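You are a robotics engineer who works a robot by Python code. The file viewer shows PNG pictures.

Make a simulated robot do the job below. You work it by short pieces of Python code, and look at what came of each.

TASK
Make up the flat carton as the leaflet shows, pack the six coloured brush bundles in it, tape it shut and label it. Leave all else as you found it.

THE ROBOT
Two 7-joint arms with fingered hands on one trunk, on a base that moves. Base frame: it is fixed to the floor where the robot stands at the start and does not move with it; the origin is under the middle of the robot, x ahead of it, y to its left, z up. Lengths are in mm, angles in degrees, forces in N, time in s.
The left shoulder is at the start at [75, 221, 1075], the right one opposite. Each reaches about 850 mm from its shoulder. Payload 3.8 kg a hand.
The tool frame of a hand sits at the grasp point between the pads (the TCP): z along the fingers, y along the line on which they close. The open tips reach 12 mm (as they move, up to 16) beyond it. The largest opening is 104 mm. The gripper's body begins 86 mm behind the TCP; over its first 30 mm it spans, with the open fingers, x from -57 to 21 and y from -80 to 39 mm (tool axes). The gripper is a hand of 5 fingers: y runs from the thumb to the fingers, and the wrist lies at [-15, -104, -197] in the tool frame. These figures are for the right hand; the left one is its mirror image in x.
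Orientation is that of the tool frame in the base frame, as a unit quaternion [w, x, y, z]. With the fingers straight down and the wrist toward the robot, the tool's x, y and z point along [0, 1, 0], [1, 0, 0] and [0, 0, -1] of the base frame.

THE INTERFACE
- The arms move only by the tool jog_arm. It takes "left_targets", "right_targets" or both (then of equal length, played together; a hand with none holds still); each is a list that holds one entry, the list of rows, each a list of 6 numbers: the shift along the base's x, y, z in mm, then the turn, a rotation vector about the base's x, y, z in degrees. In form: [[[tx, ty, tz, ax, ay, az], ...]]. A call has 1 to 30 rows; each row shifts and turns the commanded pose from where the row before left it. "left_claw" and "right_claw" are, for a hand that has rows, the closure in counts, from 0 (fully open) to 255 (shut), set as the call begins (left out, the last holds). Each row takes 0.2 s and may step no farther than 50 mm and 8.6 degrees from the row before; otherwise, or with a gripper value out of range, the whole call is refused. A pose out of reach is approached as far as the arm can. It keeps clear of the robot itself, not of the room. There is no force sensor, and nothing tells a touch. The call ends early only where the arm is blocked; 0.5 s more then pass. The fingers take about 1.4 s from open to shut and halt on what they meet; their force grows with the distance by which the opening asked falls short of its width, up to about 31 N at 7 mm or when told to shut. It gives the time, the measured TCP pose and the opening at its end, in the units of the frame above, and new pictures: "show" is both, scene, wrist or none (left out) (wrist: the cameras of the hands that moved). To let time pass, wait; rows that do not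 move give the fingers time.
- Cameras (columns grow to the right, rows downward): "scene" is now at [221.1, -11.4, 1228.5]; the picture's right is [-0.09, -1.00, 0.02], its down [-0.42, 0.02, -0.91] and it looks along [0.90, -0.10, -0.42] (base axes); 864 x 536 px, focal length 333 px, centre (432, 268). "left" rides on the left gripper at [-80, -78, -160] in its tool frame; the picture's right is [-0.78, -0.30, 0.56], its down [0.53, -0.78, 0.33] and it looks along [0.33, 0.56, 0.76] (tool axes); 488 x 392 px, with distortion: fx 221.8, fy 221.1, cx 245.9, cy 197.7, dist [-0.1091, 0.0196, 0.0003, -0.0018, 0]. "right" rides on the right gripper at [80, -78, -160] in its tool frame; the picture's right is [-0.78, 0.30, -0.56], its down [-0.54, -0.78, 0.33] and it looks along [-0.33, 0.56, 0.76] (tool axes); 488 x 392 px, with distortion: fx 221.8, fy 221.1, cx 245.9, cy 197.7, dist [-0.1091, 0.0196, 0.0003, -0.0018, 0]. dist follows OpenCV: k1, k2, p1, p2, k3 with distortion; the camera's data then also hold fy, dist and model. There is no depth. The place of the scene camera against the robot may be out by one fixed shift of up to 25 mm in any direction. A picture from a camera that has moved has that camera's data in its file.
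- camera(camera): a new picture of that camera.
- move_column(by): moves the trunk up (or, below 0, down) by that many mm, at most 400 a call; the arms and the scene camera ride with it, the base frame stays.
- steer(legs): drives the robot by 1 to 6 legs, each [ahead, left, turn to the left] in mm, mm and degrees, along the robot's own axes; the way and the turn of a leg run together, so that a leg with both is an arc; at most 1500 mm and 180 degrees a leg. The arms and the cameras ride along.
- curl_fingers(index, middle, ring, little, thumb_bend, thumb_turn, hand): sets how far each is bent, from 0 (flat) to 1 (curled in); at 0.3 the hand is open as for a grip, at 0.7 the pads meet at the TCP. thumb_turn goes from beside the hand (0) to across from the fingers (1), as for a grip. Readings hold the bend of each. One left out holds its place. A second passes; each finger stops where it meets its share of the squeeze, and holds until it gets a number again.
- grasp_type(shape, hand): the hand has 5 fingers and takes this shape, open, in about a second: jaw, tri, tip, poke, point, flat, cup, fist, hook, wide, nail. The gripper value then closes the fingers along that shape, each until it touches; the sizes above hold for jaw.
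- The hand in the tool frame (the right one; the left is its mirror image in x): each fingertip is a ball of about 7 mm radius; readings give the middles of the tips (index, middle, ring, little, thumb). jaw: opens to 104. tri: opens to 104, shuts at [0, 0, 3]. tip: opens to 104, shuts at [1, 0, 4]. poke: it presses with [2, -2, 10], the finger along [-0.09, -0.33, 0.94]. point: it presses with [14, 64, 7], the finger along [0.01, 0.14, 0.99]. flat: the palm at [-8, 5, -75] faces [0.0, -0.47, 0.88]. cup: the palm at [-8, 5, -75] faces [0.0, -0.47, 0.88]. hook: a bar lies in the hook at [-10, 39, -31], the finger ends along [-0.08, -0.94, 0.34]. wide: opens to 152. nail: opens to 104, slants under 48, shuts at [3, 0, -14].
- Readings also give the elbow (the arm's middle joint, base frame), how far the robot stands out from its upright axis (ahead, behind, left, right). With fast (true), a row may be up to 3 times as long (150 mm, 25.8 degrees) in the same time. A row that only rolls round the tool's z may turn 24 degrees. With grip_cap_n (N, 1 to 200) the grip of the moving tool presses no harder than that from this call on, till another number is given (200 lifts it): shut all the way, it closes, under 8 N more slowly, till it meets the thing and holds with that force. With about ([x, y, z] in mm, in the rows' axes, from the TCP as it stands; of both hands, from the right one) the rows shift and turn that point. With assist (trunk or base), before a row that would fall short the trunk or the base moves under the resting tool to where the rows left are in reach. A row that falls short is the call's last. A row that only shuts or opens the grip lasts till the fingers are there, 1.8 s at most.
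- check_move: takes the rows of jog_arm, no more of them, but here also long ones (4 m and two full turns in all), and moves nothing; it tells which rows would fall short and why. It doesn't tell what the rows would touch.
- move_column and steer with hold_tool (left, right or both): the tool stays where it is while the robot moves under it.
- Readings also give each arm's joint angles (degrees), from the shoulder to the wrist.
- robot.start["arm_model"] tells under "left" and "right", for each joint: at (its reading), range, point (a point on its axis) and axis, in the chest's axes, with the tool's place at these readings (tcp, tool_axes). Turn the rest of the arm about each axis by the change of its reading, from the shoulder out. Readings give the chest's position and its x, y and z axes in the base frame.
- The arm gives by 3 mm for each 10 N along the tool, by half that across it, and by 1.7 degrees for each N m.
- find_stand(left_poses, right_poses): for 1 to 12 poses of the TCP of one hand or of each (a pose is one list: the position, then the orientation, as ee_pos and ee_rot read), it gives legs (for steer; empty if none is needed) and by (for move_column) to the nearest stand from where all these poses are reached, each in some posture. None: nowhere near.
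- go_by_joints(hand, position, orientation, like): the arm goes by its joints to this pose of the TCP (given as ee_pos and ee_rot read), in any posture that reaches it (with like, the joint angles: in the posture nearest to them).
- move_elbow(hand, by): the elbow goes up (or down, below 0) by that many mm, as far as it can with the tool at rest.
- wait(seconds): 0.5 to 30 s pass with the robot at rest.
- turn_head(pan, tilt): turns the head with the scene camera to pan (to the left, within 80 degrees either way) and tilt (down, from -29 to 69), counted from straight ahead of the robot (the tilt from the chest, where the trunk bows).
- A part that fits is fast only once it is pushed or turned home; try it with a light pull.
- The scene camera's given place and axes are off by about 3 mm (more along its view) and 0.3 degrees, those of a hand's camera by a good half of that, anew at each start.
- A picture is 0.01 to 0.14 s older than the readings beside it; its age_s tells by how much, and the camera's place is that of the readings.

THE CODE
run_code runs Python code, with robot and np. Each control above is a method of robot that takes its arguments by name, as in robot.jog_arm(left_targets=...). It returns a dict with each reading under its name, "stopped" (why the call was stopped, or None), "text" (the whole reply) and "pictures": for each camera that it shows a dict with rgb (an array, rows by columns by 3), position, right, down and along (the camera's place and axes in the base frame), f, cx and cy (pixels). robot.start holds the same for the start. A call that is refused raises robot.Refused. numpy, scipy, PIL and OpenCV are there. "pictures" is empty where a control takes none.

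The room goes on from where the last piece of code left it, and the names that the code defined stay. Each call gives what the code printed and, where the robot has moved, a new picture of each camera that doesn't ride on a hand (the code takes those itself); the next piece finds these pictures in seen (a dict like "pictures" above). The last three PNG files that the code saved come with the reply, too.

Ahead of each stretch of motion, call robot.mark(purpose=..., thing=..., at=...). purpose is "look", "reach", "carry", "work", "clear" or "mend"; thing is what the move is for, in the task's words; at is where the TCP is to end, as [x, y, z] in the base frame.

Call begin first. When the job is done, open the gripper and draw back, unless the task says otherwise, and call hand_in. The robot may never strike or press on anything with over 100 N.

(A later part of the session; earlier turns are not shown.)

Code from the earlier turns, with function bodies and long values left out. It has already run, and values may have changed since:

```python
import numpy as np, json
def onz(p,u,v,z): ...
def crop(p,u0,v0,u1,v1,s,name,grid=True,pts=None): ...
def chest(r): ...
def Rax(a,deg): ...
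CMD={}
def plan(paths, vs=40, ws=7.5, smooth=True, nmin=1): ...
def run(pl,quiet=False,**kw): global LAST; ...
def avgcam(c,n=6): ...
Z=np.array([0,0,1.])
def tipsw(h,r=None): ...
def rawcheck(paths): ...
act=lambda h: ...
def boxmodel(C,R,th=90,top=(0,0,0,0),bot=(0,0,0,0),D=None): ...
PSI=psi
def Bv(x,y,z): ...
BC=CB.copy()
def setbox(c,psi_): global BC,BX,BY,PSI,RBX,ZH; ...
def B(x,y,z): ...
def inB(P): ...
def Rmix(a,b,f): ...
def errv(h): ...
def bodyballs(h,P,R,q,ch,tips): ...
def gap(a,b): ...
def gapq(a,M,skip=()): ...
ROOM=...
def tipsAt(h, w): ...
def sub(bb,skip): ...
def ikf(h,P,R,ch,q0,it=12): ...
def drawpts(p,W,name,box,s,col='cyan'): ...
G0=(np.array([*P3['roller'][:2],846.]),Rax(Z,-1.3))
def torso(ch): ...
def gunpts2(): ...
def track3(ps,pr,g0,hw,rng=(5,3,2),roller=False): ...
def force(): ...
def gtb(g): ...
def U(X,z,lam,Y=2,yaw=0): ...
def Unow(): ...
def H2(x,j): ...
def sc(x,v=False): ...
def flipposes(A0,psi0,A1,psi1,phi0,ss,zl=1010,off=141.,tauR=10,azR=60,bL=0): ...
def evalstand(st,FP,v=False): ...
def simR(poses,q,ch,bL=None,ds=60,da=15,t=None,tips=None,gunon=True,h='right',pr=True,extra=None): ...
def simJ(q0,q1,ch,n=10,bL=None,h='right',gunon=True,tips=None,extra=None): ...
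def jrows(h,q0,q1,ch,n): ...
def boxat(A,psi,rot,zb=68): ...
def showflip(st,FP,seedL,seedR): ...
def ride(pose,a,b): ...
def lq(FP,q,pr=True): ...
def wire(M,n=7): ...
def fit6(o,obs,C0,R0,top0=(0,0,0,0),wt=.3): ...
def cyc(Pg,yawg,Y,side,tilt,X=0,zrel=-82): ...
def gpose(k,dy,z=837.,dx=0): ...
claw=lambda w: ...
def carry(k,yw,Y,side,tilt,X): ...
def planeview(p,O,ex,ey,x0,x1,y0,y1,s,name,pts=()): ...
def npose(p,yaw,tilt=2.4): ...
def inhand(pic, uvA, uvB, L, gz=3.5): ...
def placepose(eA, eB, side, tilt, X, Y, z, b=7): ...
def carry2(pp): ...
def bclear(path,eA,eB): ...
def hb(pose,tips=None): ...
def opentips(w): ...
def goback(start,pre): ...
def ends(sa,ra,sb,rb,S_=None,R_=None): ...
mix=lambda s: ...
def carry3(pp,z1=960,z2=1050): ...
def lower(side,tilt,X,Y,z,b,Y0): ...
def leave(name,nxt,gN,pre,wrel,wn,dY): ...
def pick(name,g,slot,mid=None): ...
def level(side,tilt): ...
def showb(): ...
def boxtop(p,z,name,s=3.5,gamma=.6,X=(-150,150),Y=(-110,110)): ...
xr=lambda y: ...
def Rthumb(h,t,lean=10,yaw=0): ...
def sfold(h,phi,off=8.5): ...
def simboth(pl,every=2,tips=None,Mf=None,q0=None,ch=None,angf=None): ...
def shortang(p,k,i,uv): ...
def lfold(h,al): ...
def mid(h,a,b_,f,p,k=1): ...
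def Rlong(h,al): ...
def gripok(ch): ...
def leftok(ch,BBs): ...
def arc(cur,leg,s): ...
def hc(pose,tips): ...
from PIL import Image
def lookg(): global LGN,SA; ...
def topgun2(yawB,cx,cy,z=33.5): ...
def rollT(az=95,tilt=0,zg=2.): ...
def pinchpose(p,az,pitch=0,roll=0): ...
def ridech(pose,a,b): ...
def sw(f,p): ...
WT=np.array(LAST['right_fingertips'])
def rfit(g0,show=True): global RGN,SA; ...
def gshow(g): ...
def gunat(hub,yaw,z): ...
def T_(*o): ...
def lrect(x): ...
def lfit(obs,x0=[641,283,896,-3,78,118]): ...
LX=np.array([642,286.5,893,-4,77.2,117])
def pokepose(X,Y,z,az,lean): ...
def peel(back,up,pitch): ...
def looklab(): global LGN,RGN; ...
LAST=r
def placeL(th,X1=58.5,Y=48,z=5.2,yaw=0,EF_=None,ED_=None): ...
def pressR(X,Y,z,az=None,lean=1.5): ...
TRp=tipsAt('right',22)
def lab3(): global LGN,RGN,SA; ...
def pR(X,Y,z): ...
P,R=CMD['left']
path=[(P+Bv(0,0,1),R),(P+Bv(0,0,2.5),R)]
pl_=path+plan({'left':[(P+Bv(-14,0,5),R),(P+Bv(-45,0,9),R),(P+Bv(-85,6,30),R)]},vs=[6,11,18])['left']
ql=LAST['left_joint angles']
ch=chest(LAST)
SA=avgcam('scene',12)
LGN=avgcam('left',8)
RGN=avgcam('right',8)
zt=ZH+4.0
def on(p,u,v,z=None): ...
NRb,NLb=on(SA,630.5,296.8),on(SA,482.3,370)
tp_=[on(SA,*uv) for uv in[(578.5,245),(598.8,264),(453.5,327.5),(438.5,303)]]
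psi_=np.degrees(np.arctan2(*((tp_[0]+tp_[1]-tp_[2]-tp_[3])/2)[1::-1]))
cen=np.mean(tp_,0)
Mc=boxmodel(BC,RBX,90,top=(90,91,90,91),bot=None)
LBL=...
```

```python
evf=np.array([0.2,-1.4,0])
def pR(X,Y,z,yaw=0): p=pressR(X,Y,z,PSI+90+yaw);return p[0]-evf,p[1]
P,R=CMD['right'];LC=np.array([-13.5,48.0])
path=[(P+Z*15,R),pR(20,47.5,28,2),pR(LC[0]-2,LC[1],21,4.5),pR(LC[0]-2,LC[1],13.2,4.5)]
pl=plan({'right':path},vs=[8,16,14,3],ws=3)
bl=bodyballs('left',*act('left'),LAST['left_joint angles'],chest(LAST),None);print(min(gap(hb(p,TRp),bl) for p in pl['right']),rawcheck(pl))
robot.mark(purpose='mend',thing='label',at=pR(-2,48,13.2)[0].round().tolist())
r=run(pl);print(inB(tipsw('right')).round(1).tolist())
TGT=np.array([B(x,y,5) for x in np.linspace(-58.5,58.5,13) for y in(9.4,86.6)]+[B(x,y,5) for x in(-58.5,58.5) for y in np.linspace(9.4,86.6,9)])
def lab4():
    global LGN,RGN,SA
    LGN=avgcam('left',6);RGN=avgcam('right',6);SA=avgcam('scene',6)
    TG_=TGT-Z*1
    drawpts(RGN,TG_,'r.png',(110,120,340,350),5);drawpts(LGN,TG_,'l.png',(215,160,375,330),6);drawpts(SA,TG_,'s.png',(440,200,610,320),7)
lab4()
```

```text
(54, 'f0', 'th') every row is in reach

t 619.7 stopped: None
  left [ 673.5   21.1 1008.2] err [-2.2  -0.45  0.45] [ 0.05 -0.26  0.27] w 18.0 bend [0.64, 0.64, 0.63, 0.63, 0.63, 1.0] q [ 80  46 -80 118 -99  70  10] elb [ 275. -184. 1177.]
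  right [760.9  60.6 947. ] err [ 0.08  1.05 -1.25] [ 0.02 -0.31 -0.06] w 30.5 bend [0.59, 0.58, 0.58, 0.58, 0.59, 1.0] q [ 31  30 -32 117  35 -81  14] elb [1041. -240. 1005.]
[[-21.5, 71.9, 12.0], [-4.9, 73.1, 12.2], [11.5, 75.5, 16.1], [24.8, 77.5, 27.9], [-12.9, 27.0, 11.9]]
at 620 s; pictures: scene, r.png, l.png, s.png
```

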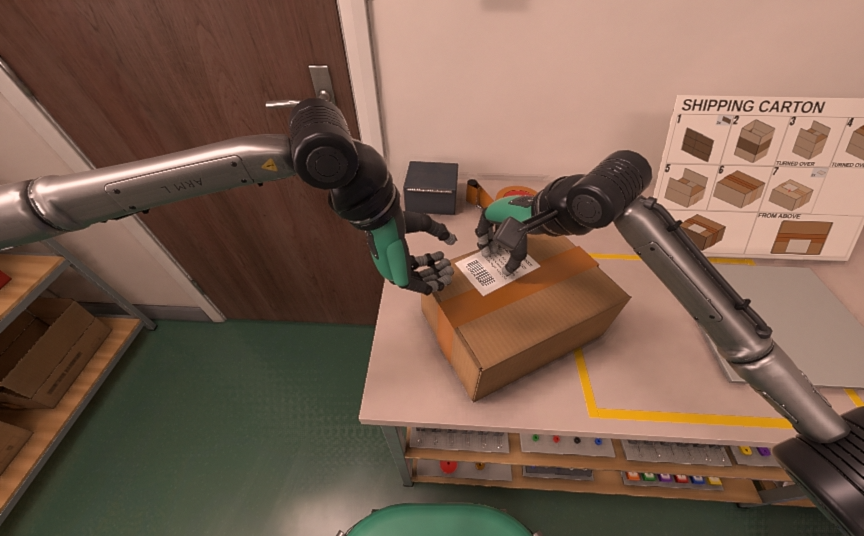

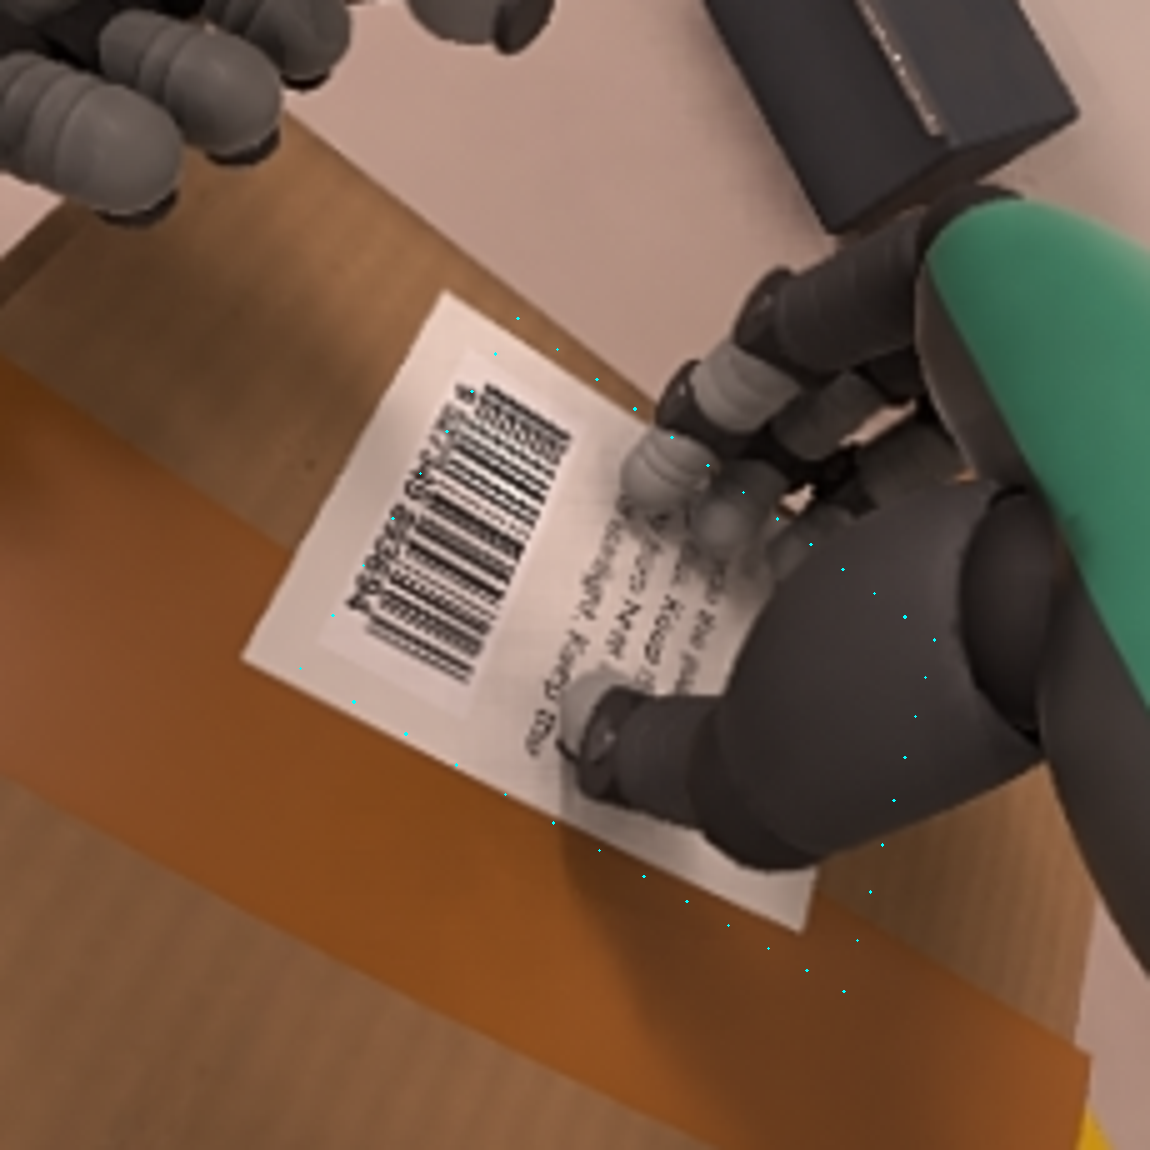

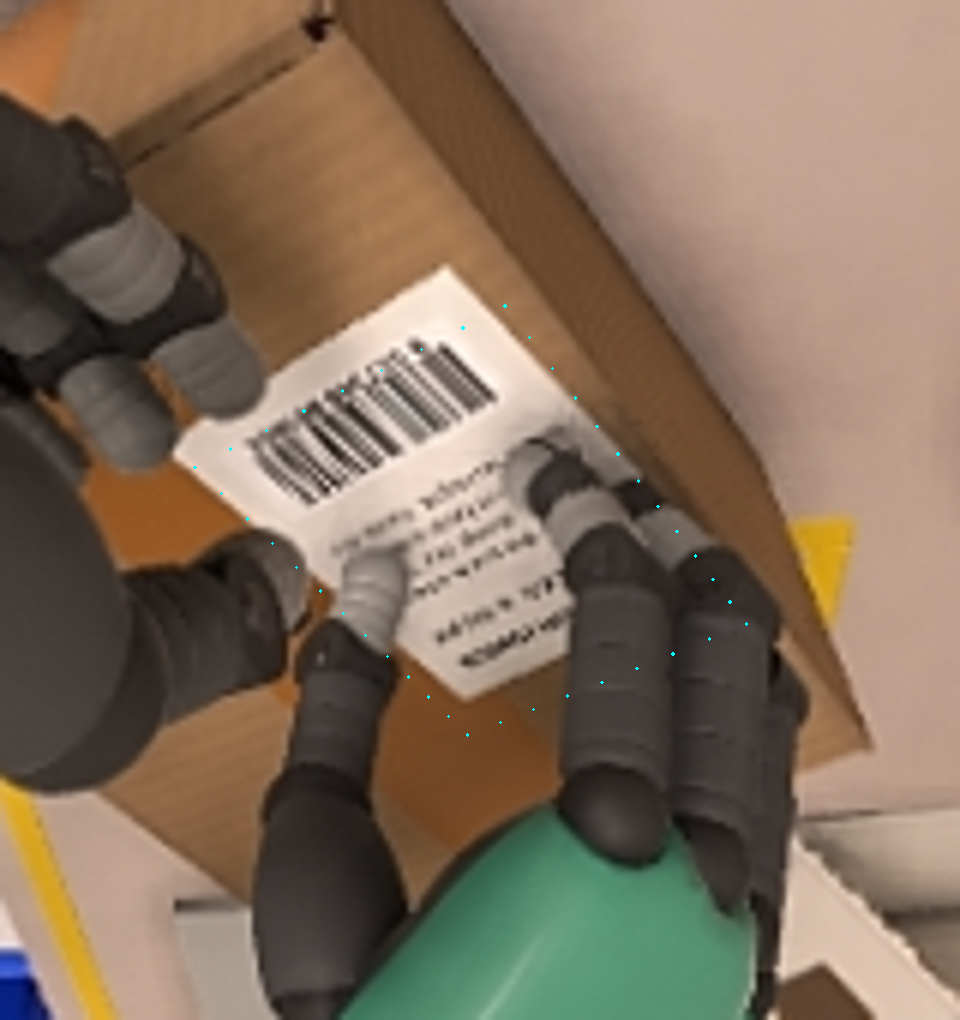

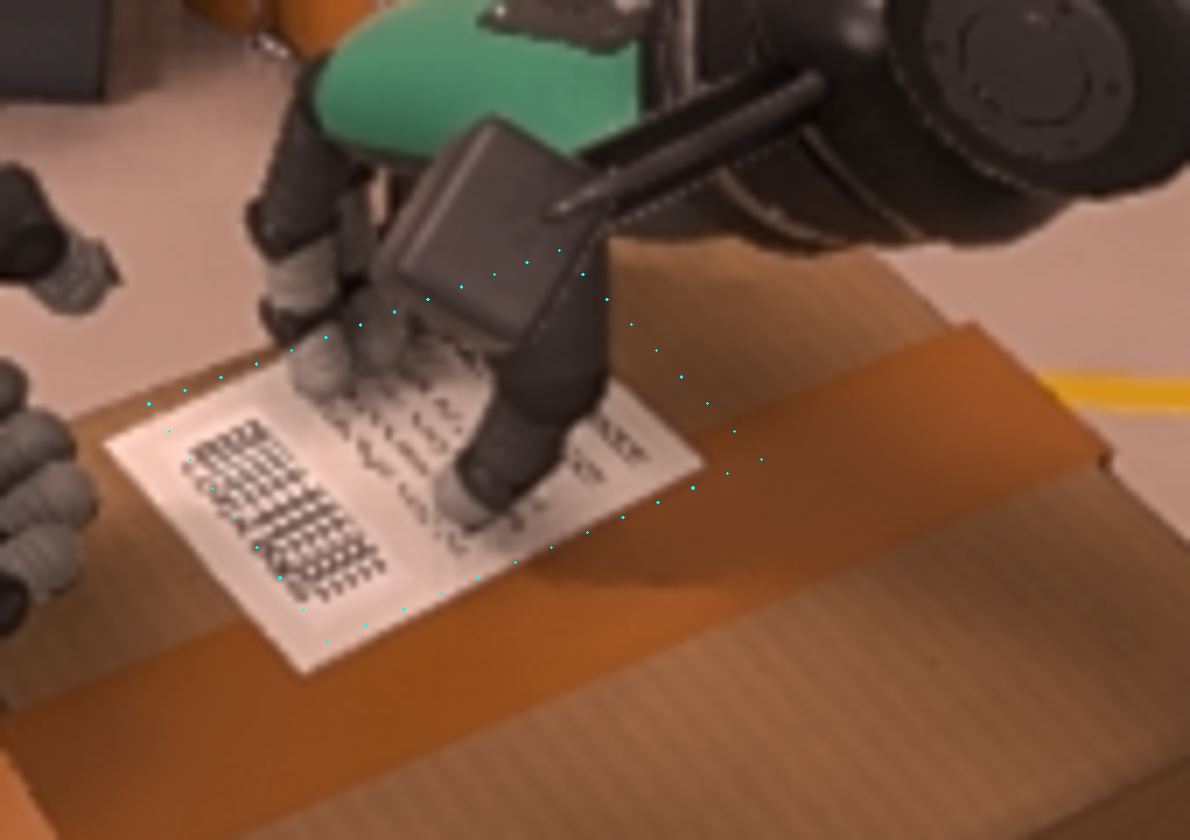

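```python
path=[pR(LC[0]-2,LC[1],12.4,4.5),pR(LC[0]-2+7,LC[1],12.4,2.2)]
r=run(plan({'right':path},vs=[1,2.5],ws=1,smooth=False));print(inB(tipsw('right')).round(1).tolist())
S_prev=SA;lab4()
```

```text
t 621.0 stopped: None
  left [ 673.3   20.8 1008.3] err [-2.4  -0.75  0.55] [ 0.05 -0.26  0.27] w 18.0 bend [0.64, 0.64, 0.63, 0.63, 0.63, 1.0] q [ 80  46 -80 118 -99  70  10] elb [ 275. -184. 1177.]
  right [765.4  60.5 947. ] err [-1.6  -2.33 -0.45] [ 0.14 -0.37  0.21] w 31.0 bend [0.59, 0.58, 0.58, 0.58, 0.58, 1.0] q [ 30  31 -32 117  34 -81  15] elb [1041. -240. 1006.]
[[-16.8, 70.0, 12.1], [-0.1, 70.6, 12.3], [16.3, 72.4, 16.2], [29.6, 73.8, 28.0], [-12.2, 26.0, 12.1]]
at 621 s; pictures: scene, r.png, l.png, s.png
```

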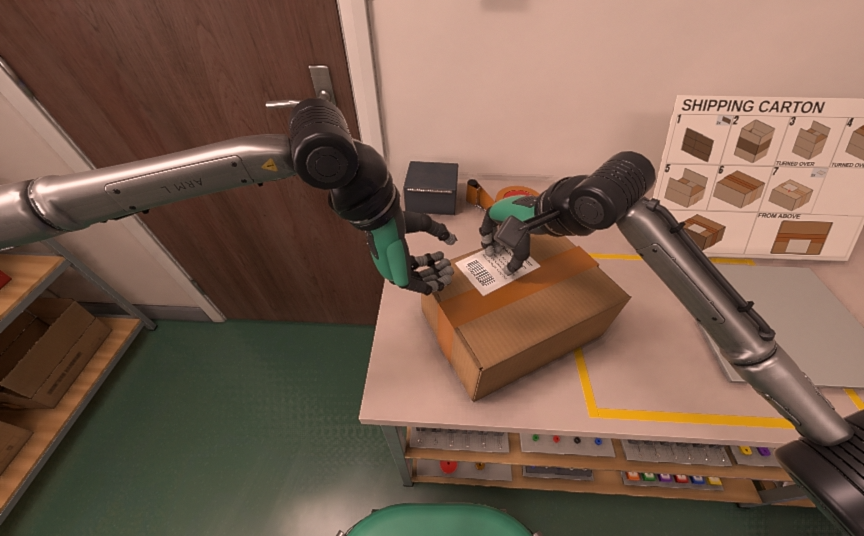

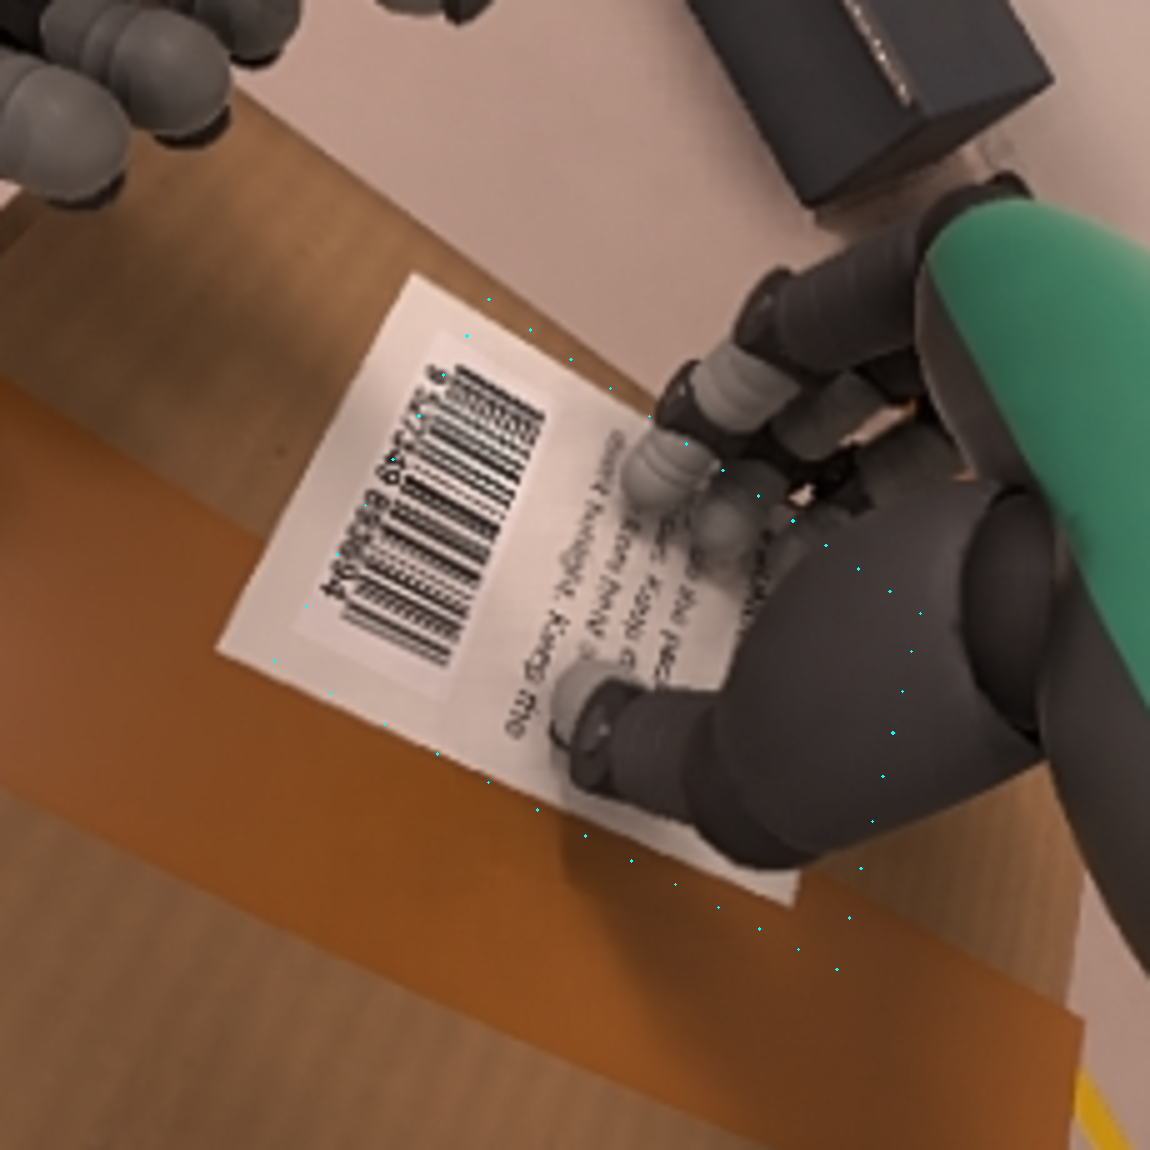

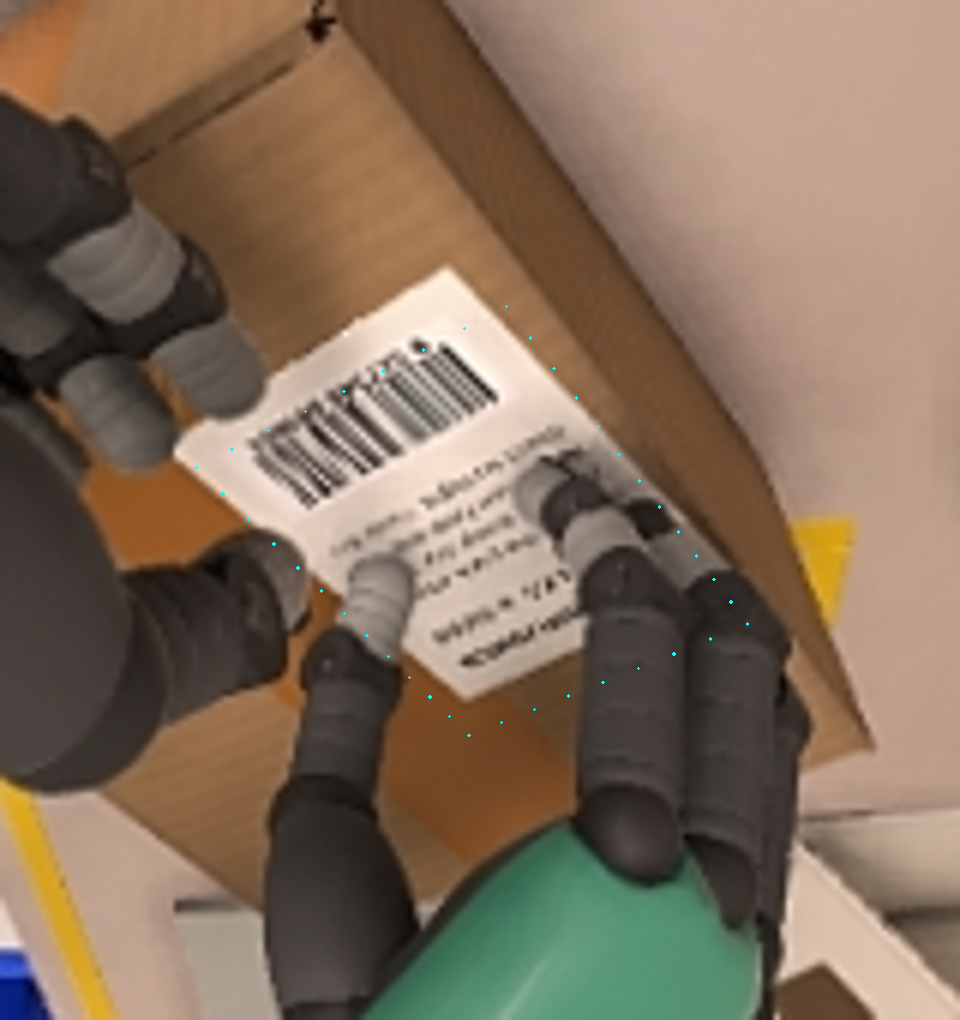

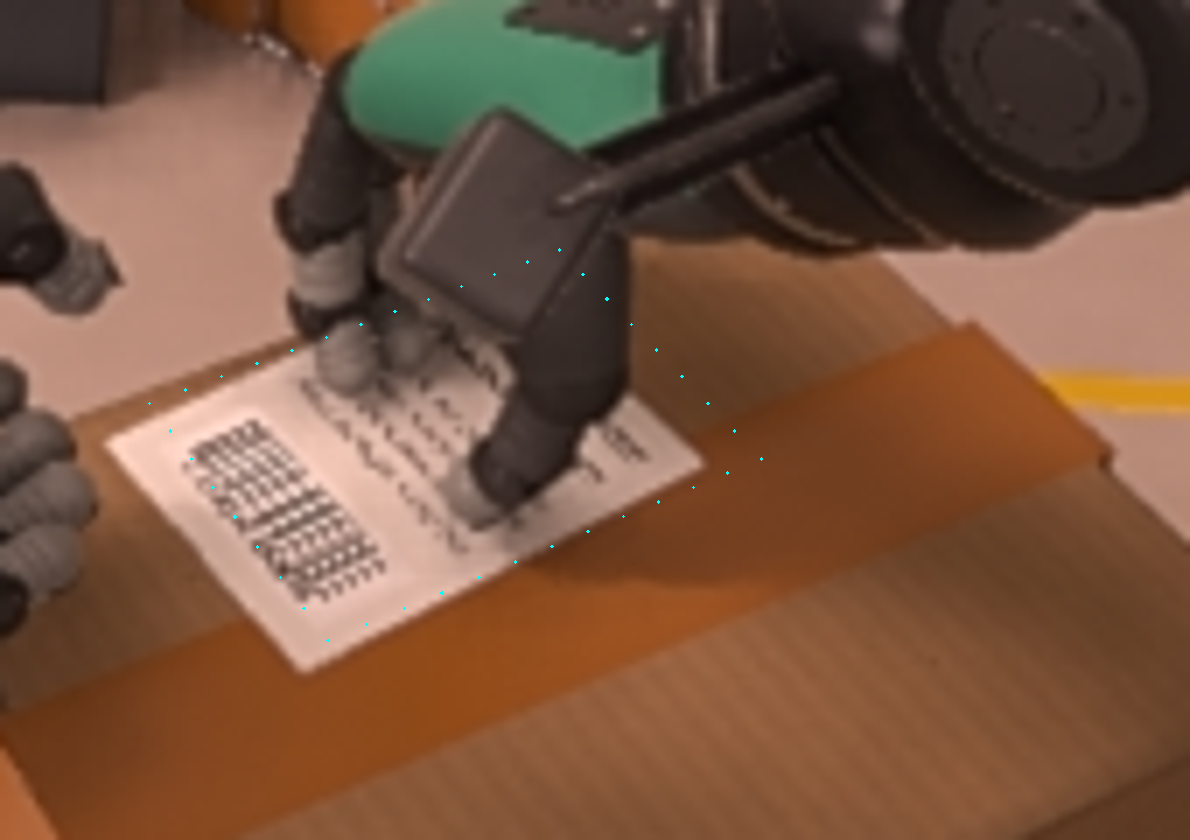

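```python
def lr(u,z): c,s=np.cos(np.radians(4.5)),np.sin(np.radians(4.5));return pR(LC[0]+(u-2.5)*c,LC[1]+(u-2.5)*s,z,4.5)
P,R=CMD['right'];Pl,Rl=CMD['left']
LOUT=(Pl+np.array([-95,-35,45.]),Rax(Z,18)*Rl)
def seq(ws_,vs): 
    return plan({'right':ws_},vs=vs,ws=3,smooth=False)['right']
rows=seq([(P-Z*3.4,R)],2);rows+=[rows[-1]]*3
lp=plan({'left':[LOUT]},vs=20,nmin=len(rows))['left'];rows+=[rows[-1]]*(len(lp)-len(rows))
ch=chest(LAST);ql,e=ikf('left',*LOUT,ch,LAST['left_joint angles'],30);bl=bodyballs('left',*LOUT,ql,ch,None);print(ql.round(),e,gapq(bl,{**Mc,**ROOM}),gap(hb(lr(-40,9),TRp),bl),gap(sub(bl,['upper']),torso(ch)))
txt=rawcheck({'right':rows,'left':lp});print(txt);assert 'every row' in txt
robot.mark(purpose='work',thing='label (press it on)',at=rows[-1][0].round().tolist())
r=run({'right':rows,'left':lp});lab4()
```

```text
[ 83.  65. -75. 135. -97.  73.  26.] 0.017979058054438612 (122, 'f1', 't3') (82, 'cam', 'f3') (195, 'wrist', 'head')
every row is in reach
t 622.8 stopped: None
  left [ 580.   -14.1 1052.6] err [-0.7  -0.65 -0.15] [ 0.16 -0.06  0.29] w 18.0 bend [0.64, 0.64, 0.63, 0.63, 0.63, 1.0] q [ 83  66 -76 135 -97  73  26] elb [ 210. -260. 1205.]
  right [765.3  61.1 947.4] err [-1.7  -1.73  3.35] [ 0.03 -0.4   0.1 ] w 30.5 bend [0.59, 0.58, 0.58, 0.58, 0.59, 1.0] q [ 30  31 -32 117  34 -81  16] elb [1040. -243. 1006.]
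at 623 s; pictures: scene, r.png, l.png, s.png
```

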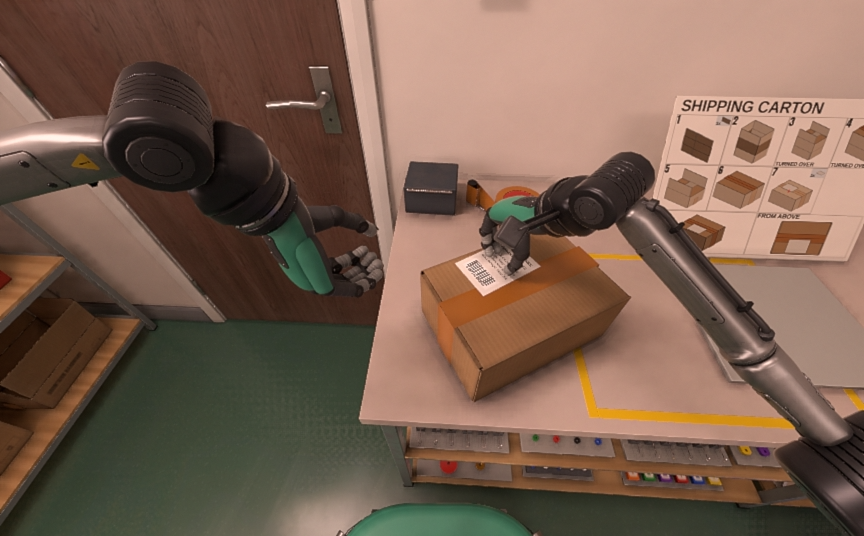

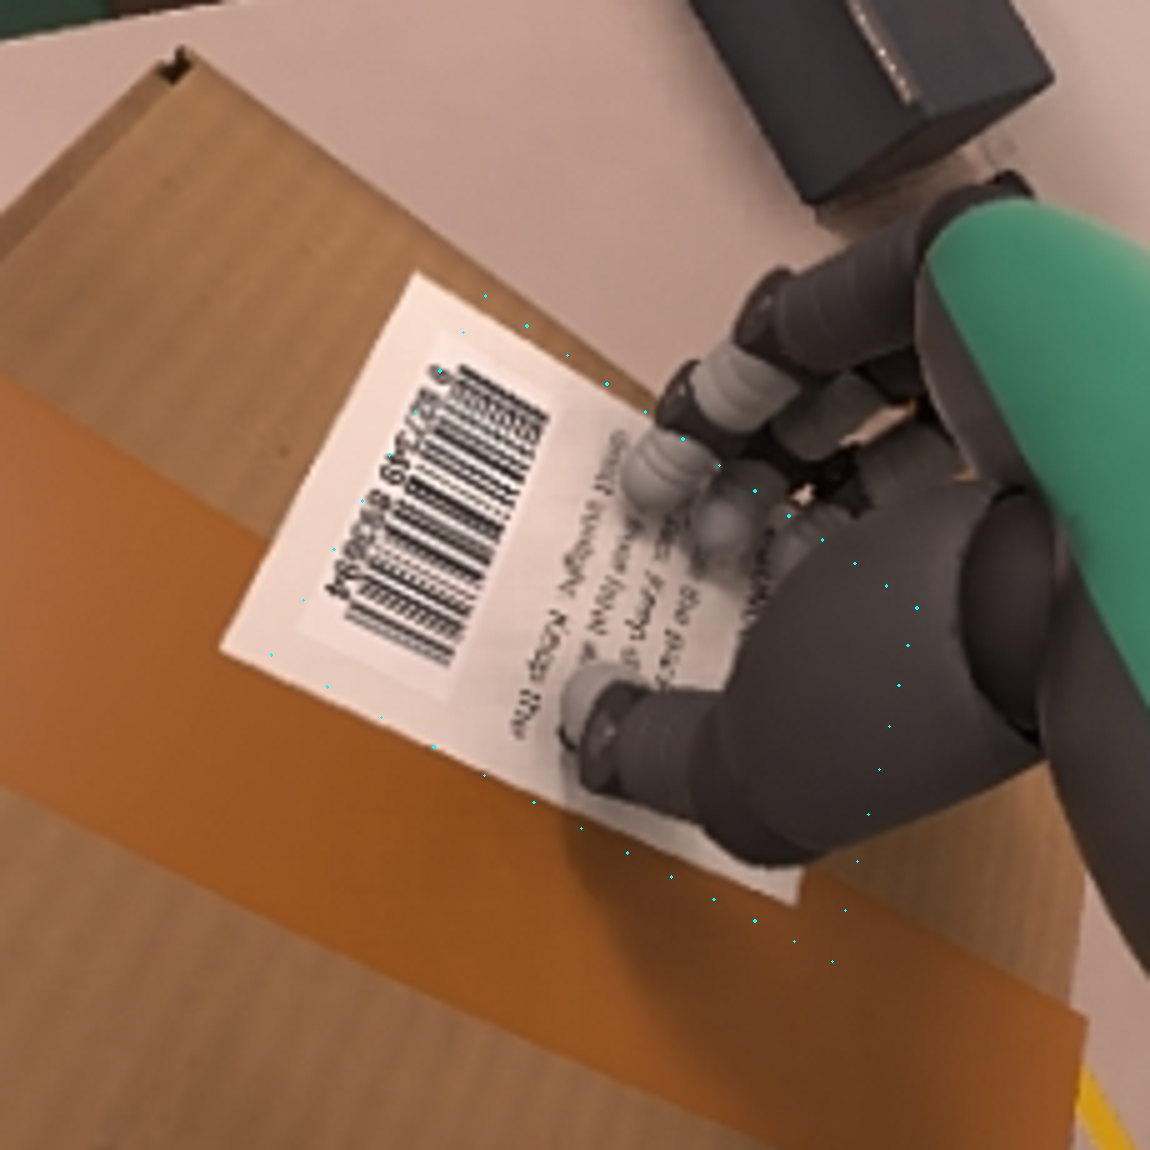

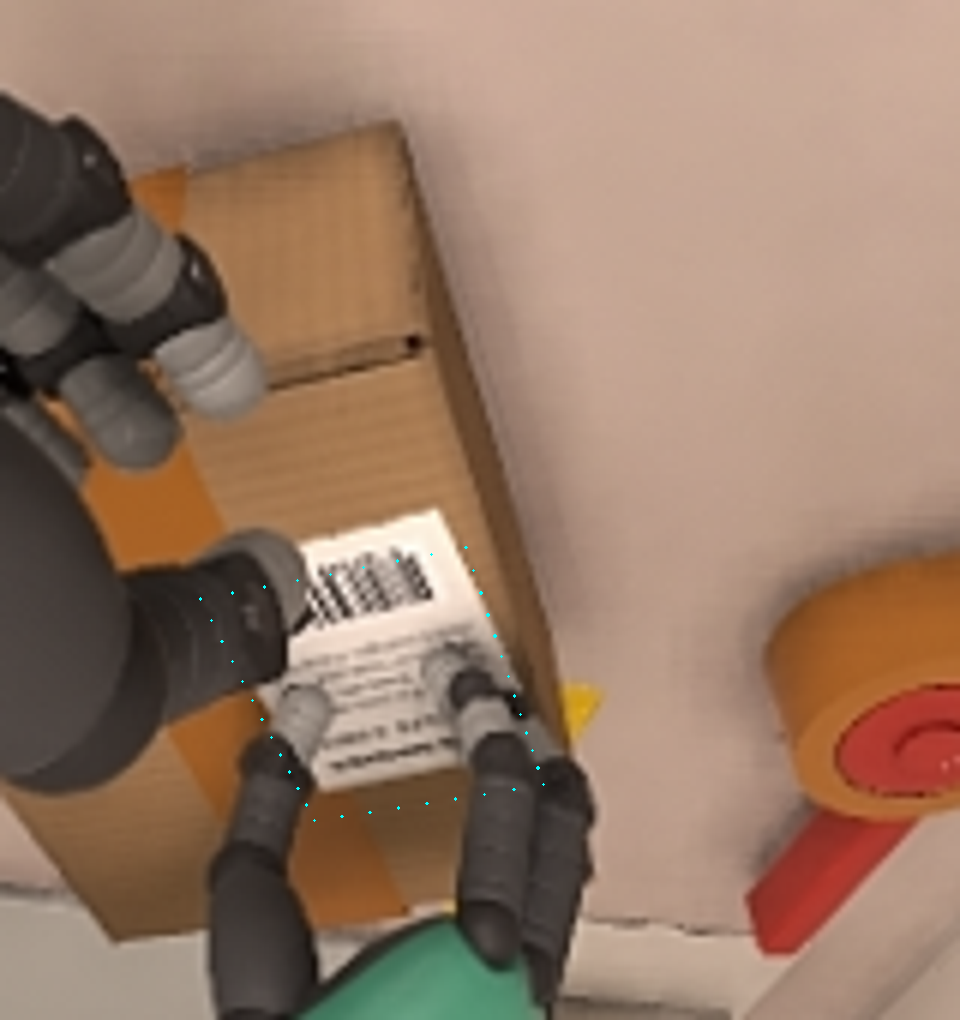

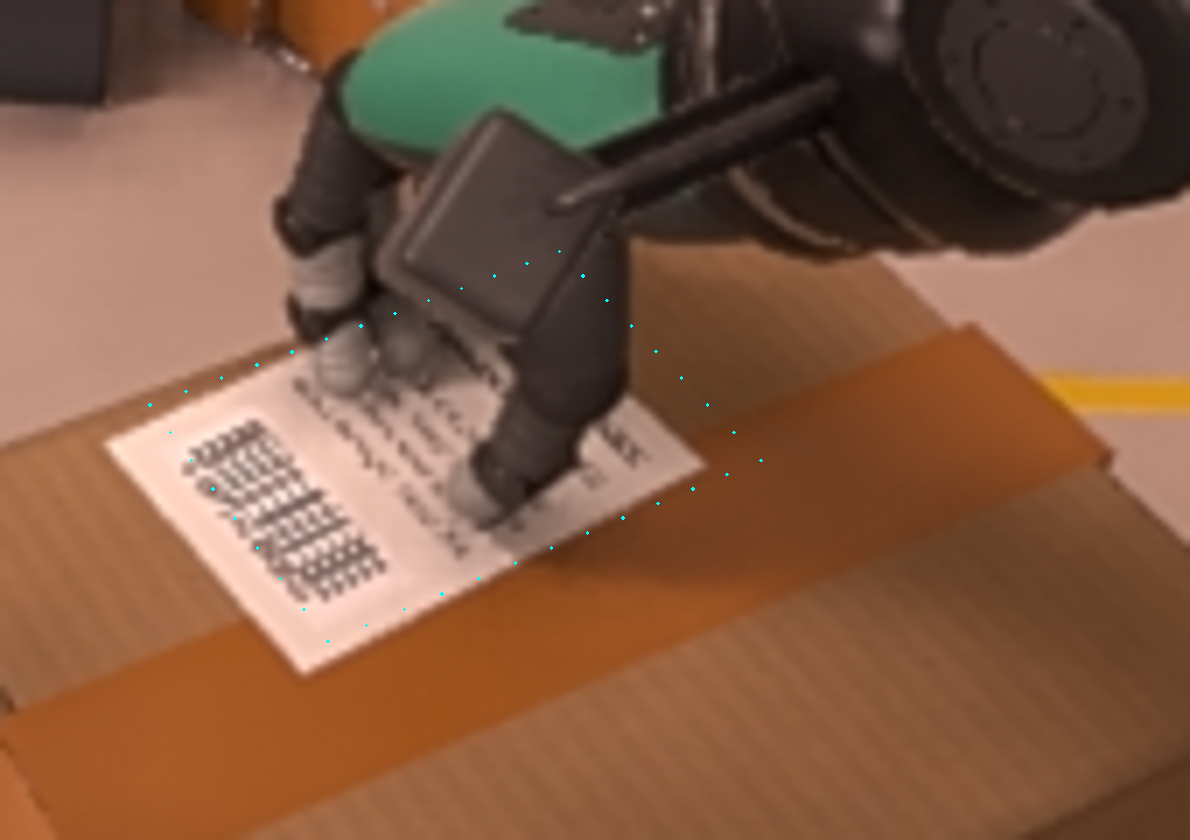

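```python
P,R=CMD['right']
def dab(u):
    P,R=CMD['right'];rows=plan({'right':[(P+Z*11,R),lr(u,20),lr(u,14.5),lr(u,9.2)]},vs=[7,14,5,3],ws=3)['right'];rows+=[rows[-1]]*2
    robot.mark(purpose='work',thing='label (press it on)',at=rows[-1][0].round().tolist())
    r=run({'right':rows},quiet=True);print(r['stopped'],errv('right').round(1),inB(tipsw('right'))[[0,1,4]].round(1).tolist());return r
r=dab(-40);Rn1=avgcam('right',3);crop(Rn1,150,150,380,350,5,'r0.png')
if not r['stopped']: r=dab(40)
RGN=avgcam('right',3);crop(RGN,70,100,320,330,4.5,'r.png')
```

```text
None [-0.9 -0.9  3.5] [[-63.7, 67.4, 12.7], [-47.0, 68.5, 12.9], [-55.6, 22.4, 12.5]]
None [ 0.8 -1.3  4.3] [[17.3, 72.4, 13.5], [34.0, 73.6, 13.7], [25.4, 27.5, 13.3]]
at 628 s; pictures: scene, r0.png, r.png
```

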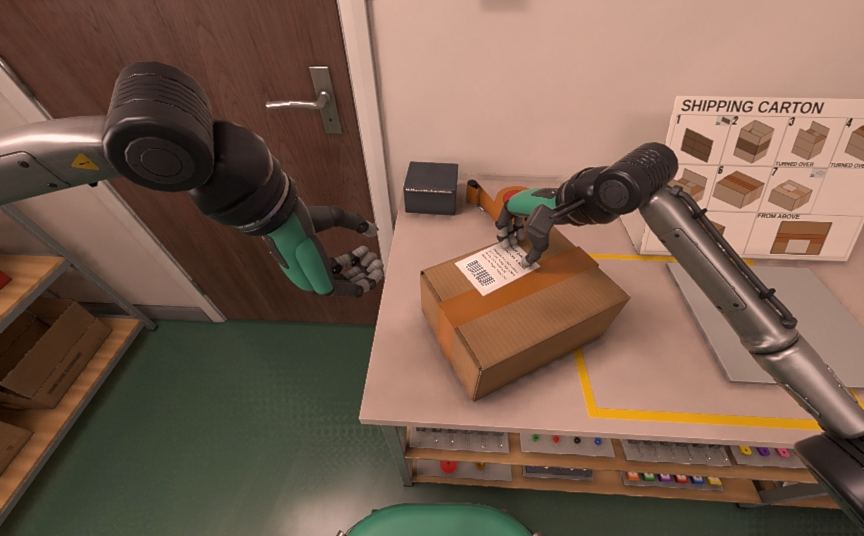

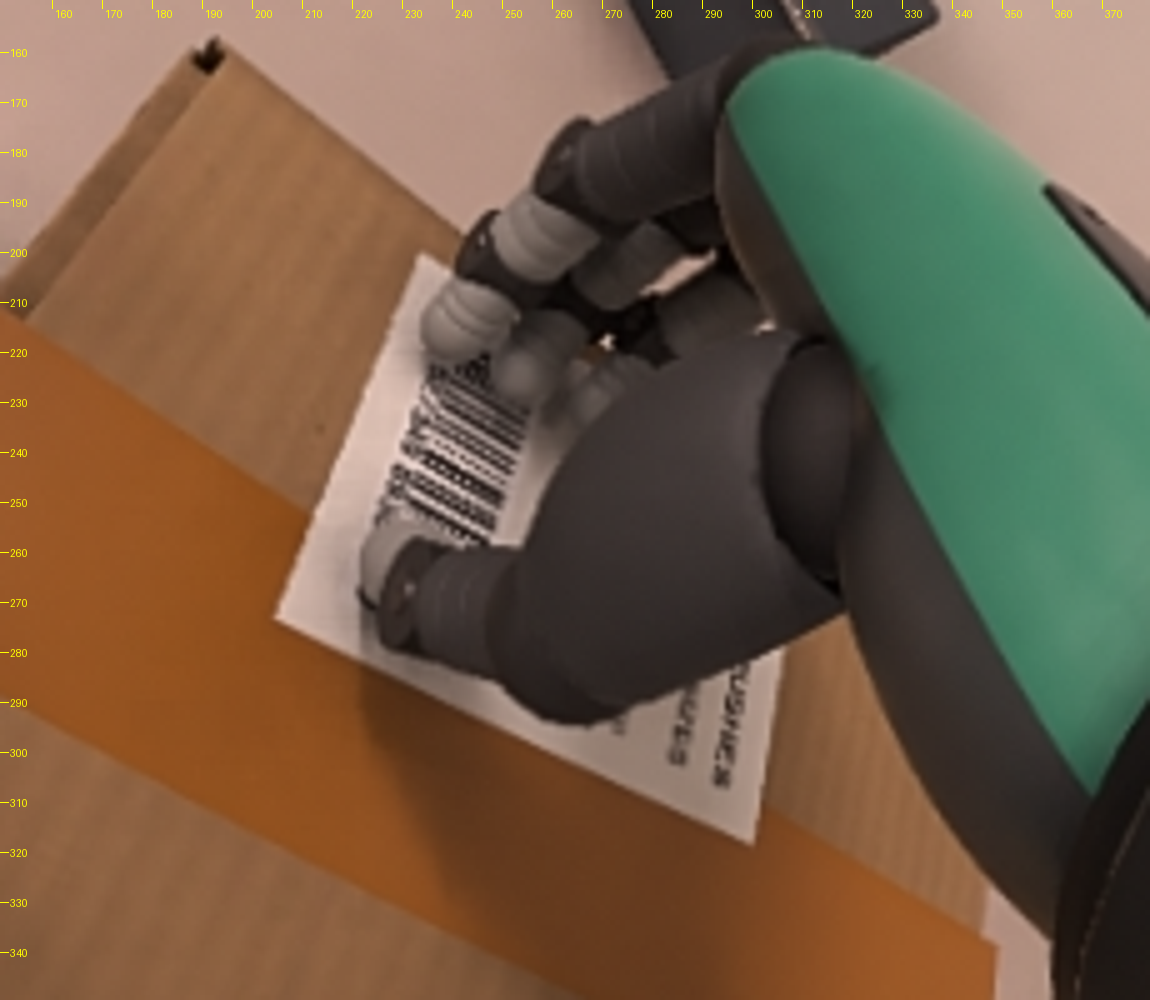

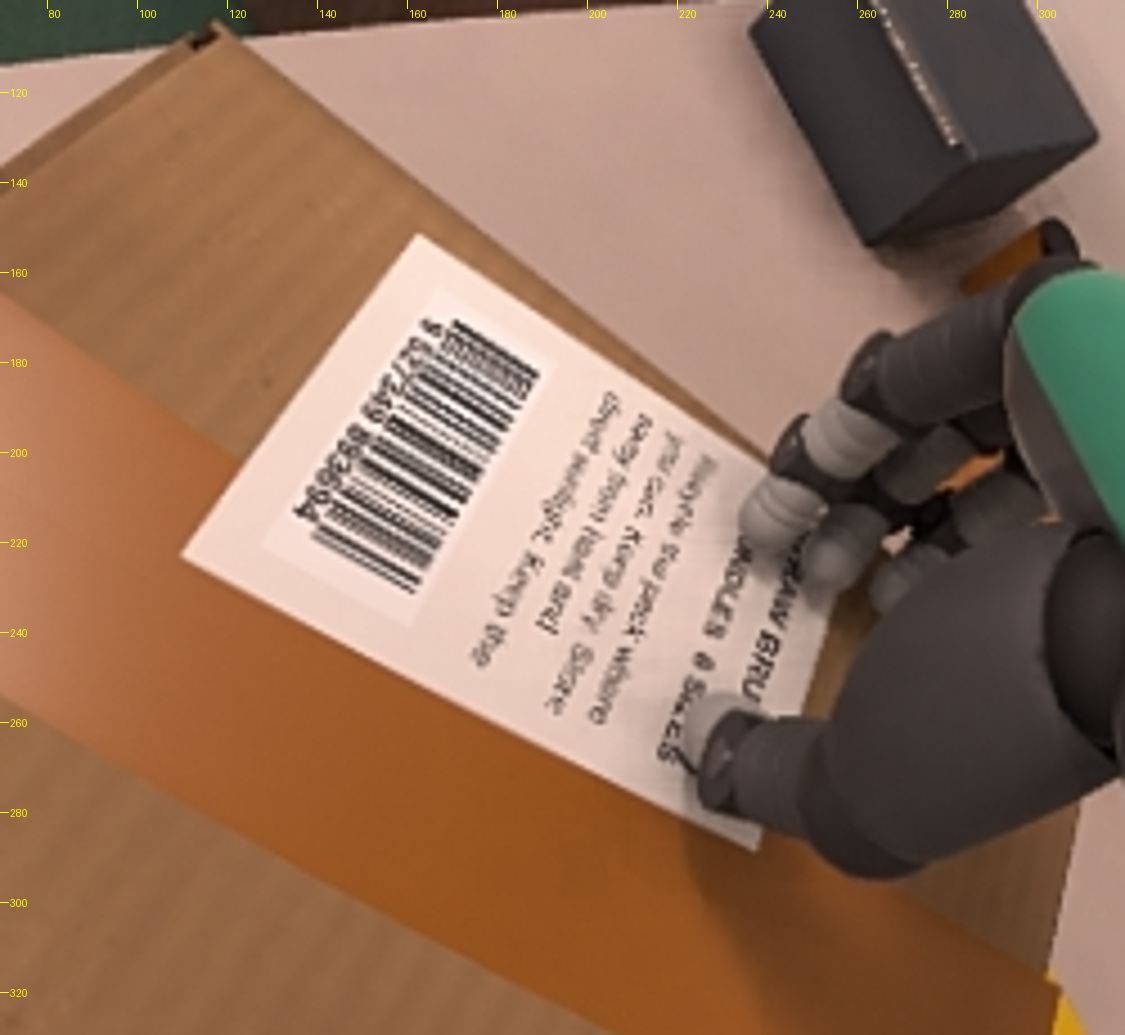

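```python
P,R=CMD['right'];Pl,Rl=CMD['left']
ROUT=(np.array([975,-10,1090.]),Rax(Z,-18)*R*Rax([1,0,0],-18))
rp=plan({'right':[(P+Z*16,R),(P+[25,-5,62],Rmix(R,ROUT[1],.15)),ROUT]},vs=[9,25,35],ws=6)['right']
lp=plan({'left':[(Pl+[-35,15,10],Rl)]},vs=20,nmin=len(rp)-2)['left']
ch=chest(LAST);simR([CMD['right']]+rp[1::2],np.array(LAST['right_joint angles']),ch,gunon=False,tips=WT,ds=200,da=40)
txt=rawcheck({'right':rp,'left':[CMD['left']]*2+lp});print(txt);assert 'every row' in txt
robot.mark(purpose='clear',thing='carton',at=ROUT[0].round().tolist())
r=run({'right':rp[:2]},quiet=True)
r=run({'right':rp[2:],'left':lp},right_claw=0,left_claw=0)
SA=avgcam('scene',8);RGN=avgcam('right',4);LGN=avgcam('left',4)
crop(SA,385,150,680,410,4.4,'s.png')
Image.fromarray(RGN['rgb'].astype(np.uint8)).resize((1220,980),Image.LANCZOS).save('r.png')
W=G0[1].apply(gunpts2())+G0[0];drawpts(SA,np.vstack([W,lrect(LX)]),'g.png',(390,140,690,260),4.4)
```

```text
[794.  81. 944.] [ 30  33 -29 113  40 -78   9] 0.0 (14, 'th', 't0') (133, 'th', 'bench')  201 
[794.  81. 962.] [ 32  33 -28 114  41 -80   9] 0.0 (31, 'th', 't0') (147, 'f2', 'dispT')  204 
[ 818.   76. 1005.] [ 33  36 -23 119  43 -84  12] 0.0 (71, 'th', 't0') (162, 'upper', 'bench')  218 
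[ 855.   61. 1038.] [ 26  42 -14 127  45 -82  16] 0.1 (97, 'th', 't0') (179, 'upper', 'bench')  230 
[ 908.   32. 1067.] [ 12  50   4 137  50 -79  18] 0.0 (123, 'th', 't0') (216, 'upper', 'bench')  220 
[ 975.  -10. 1090.] [ -2  46  30 137  63 -80   7] 24.5 (166, 'th', 't0') (238, 'upper', 'bench')  204 
every row is in reach
t 630.9 stopped: None
  left [ 546.6    2.1 1060.7] err [ 0.9   0.55 -2.05] [ 0.08 -0.14  0.18] w 98.0 bend [0.31, 0.3, 0.3, 0.3, 0.34, 0.98] q [ 83  70 -74 132 -92  73  18] elb [ 198. -283. 1211.]
  right [ 975.6   -8.1 1090.6] err [0.6 1.9 0.6] [-0.07 -0.42  0.15] w 151.5 bend [0.14, 0.16, 0.13, 0.0, 0.0, 1.0] q [ -7  42  32 144  56 -79   9] elb [1118. -390. 1020.]
at 633 s; pictures: scene, s.png, r.png, g.png
```

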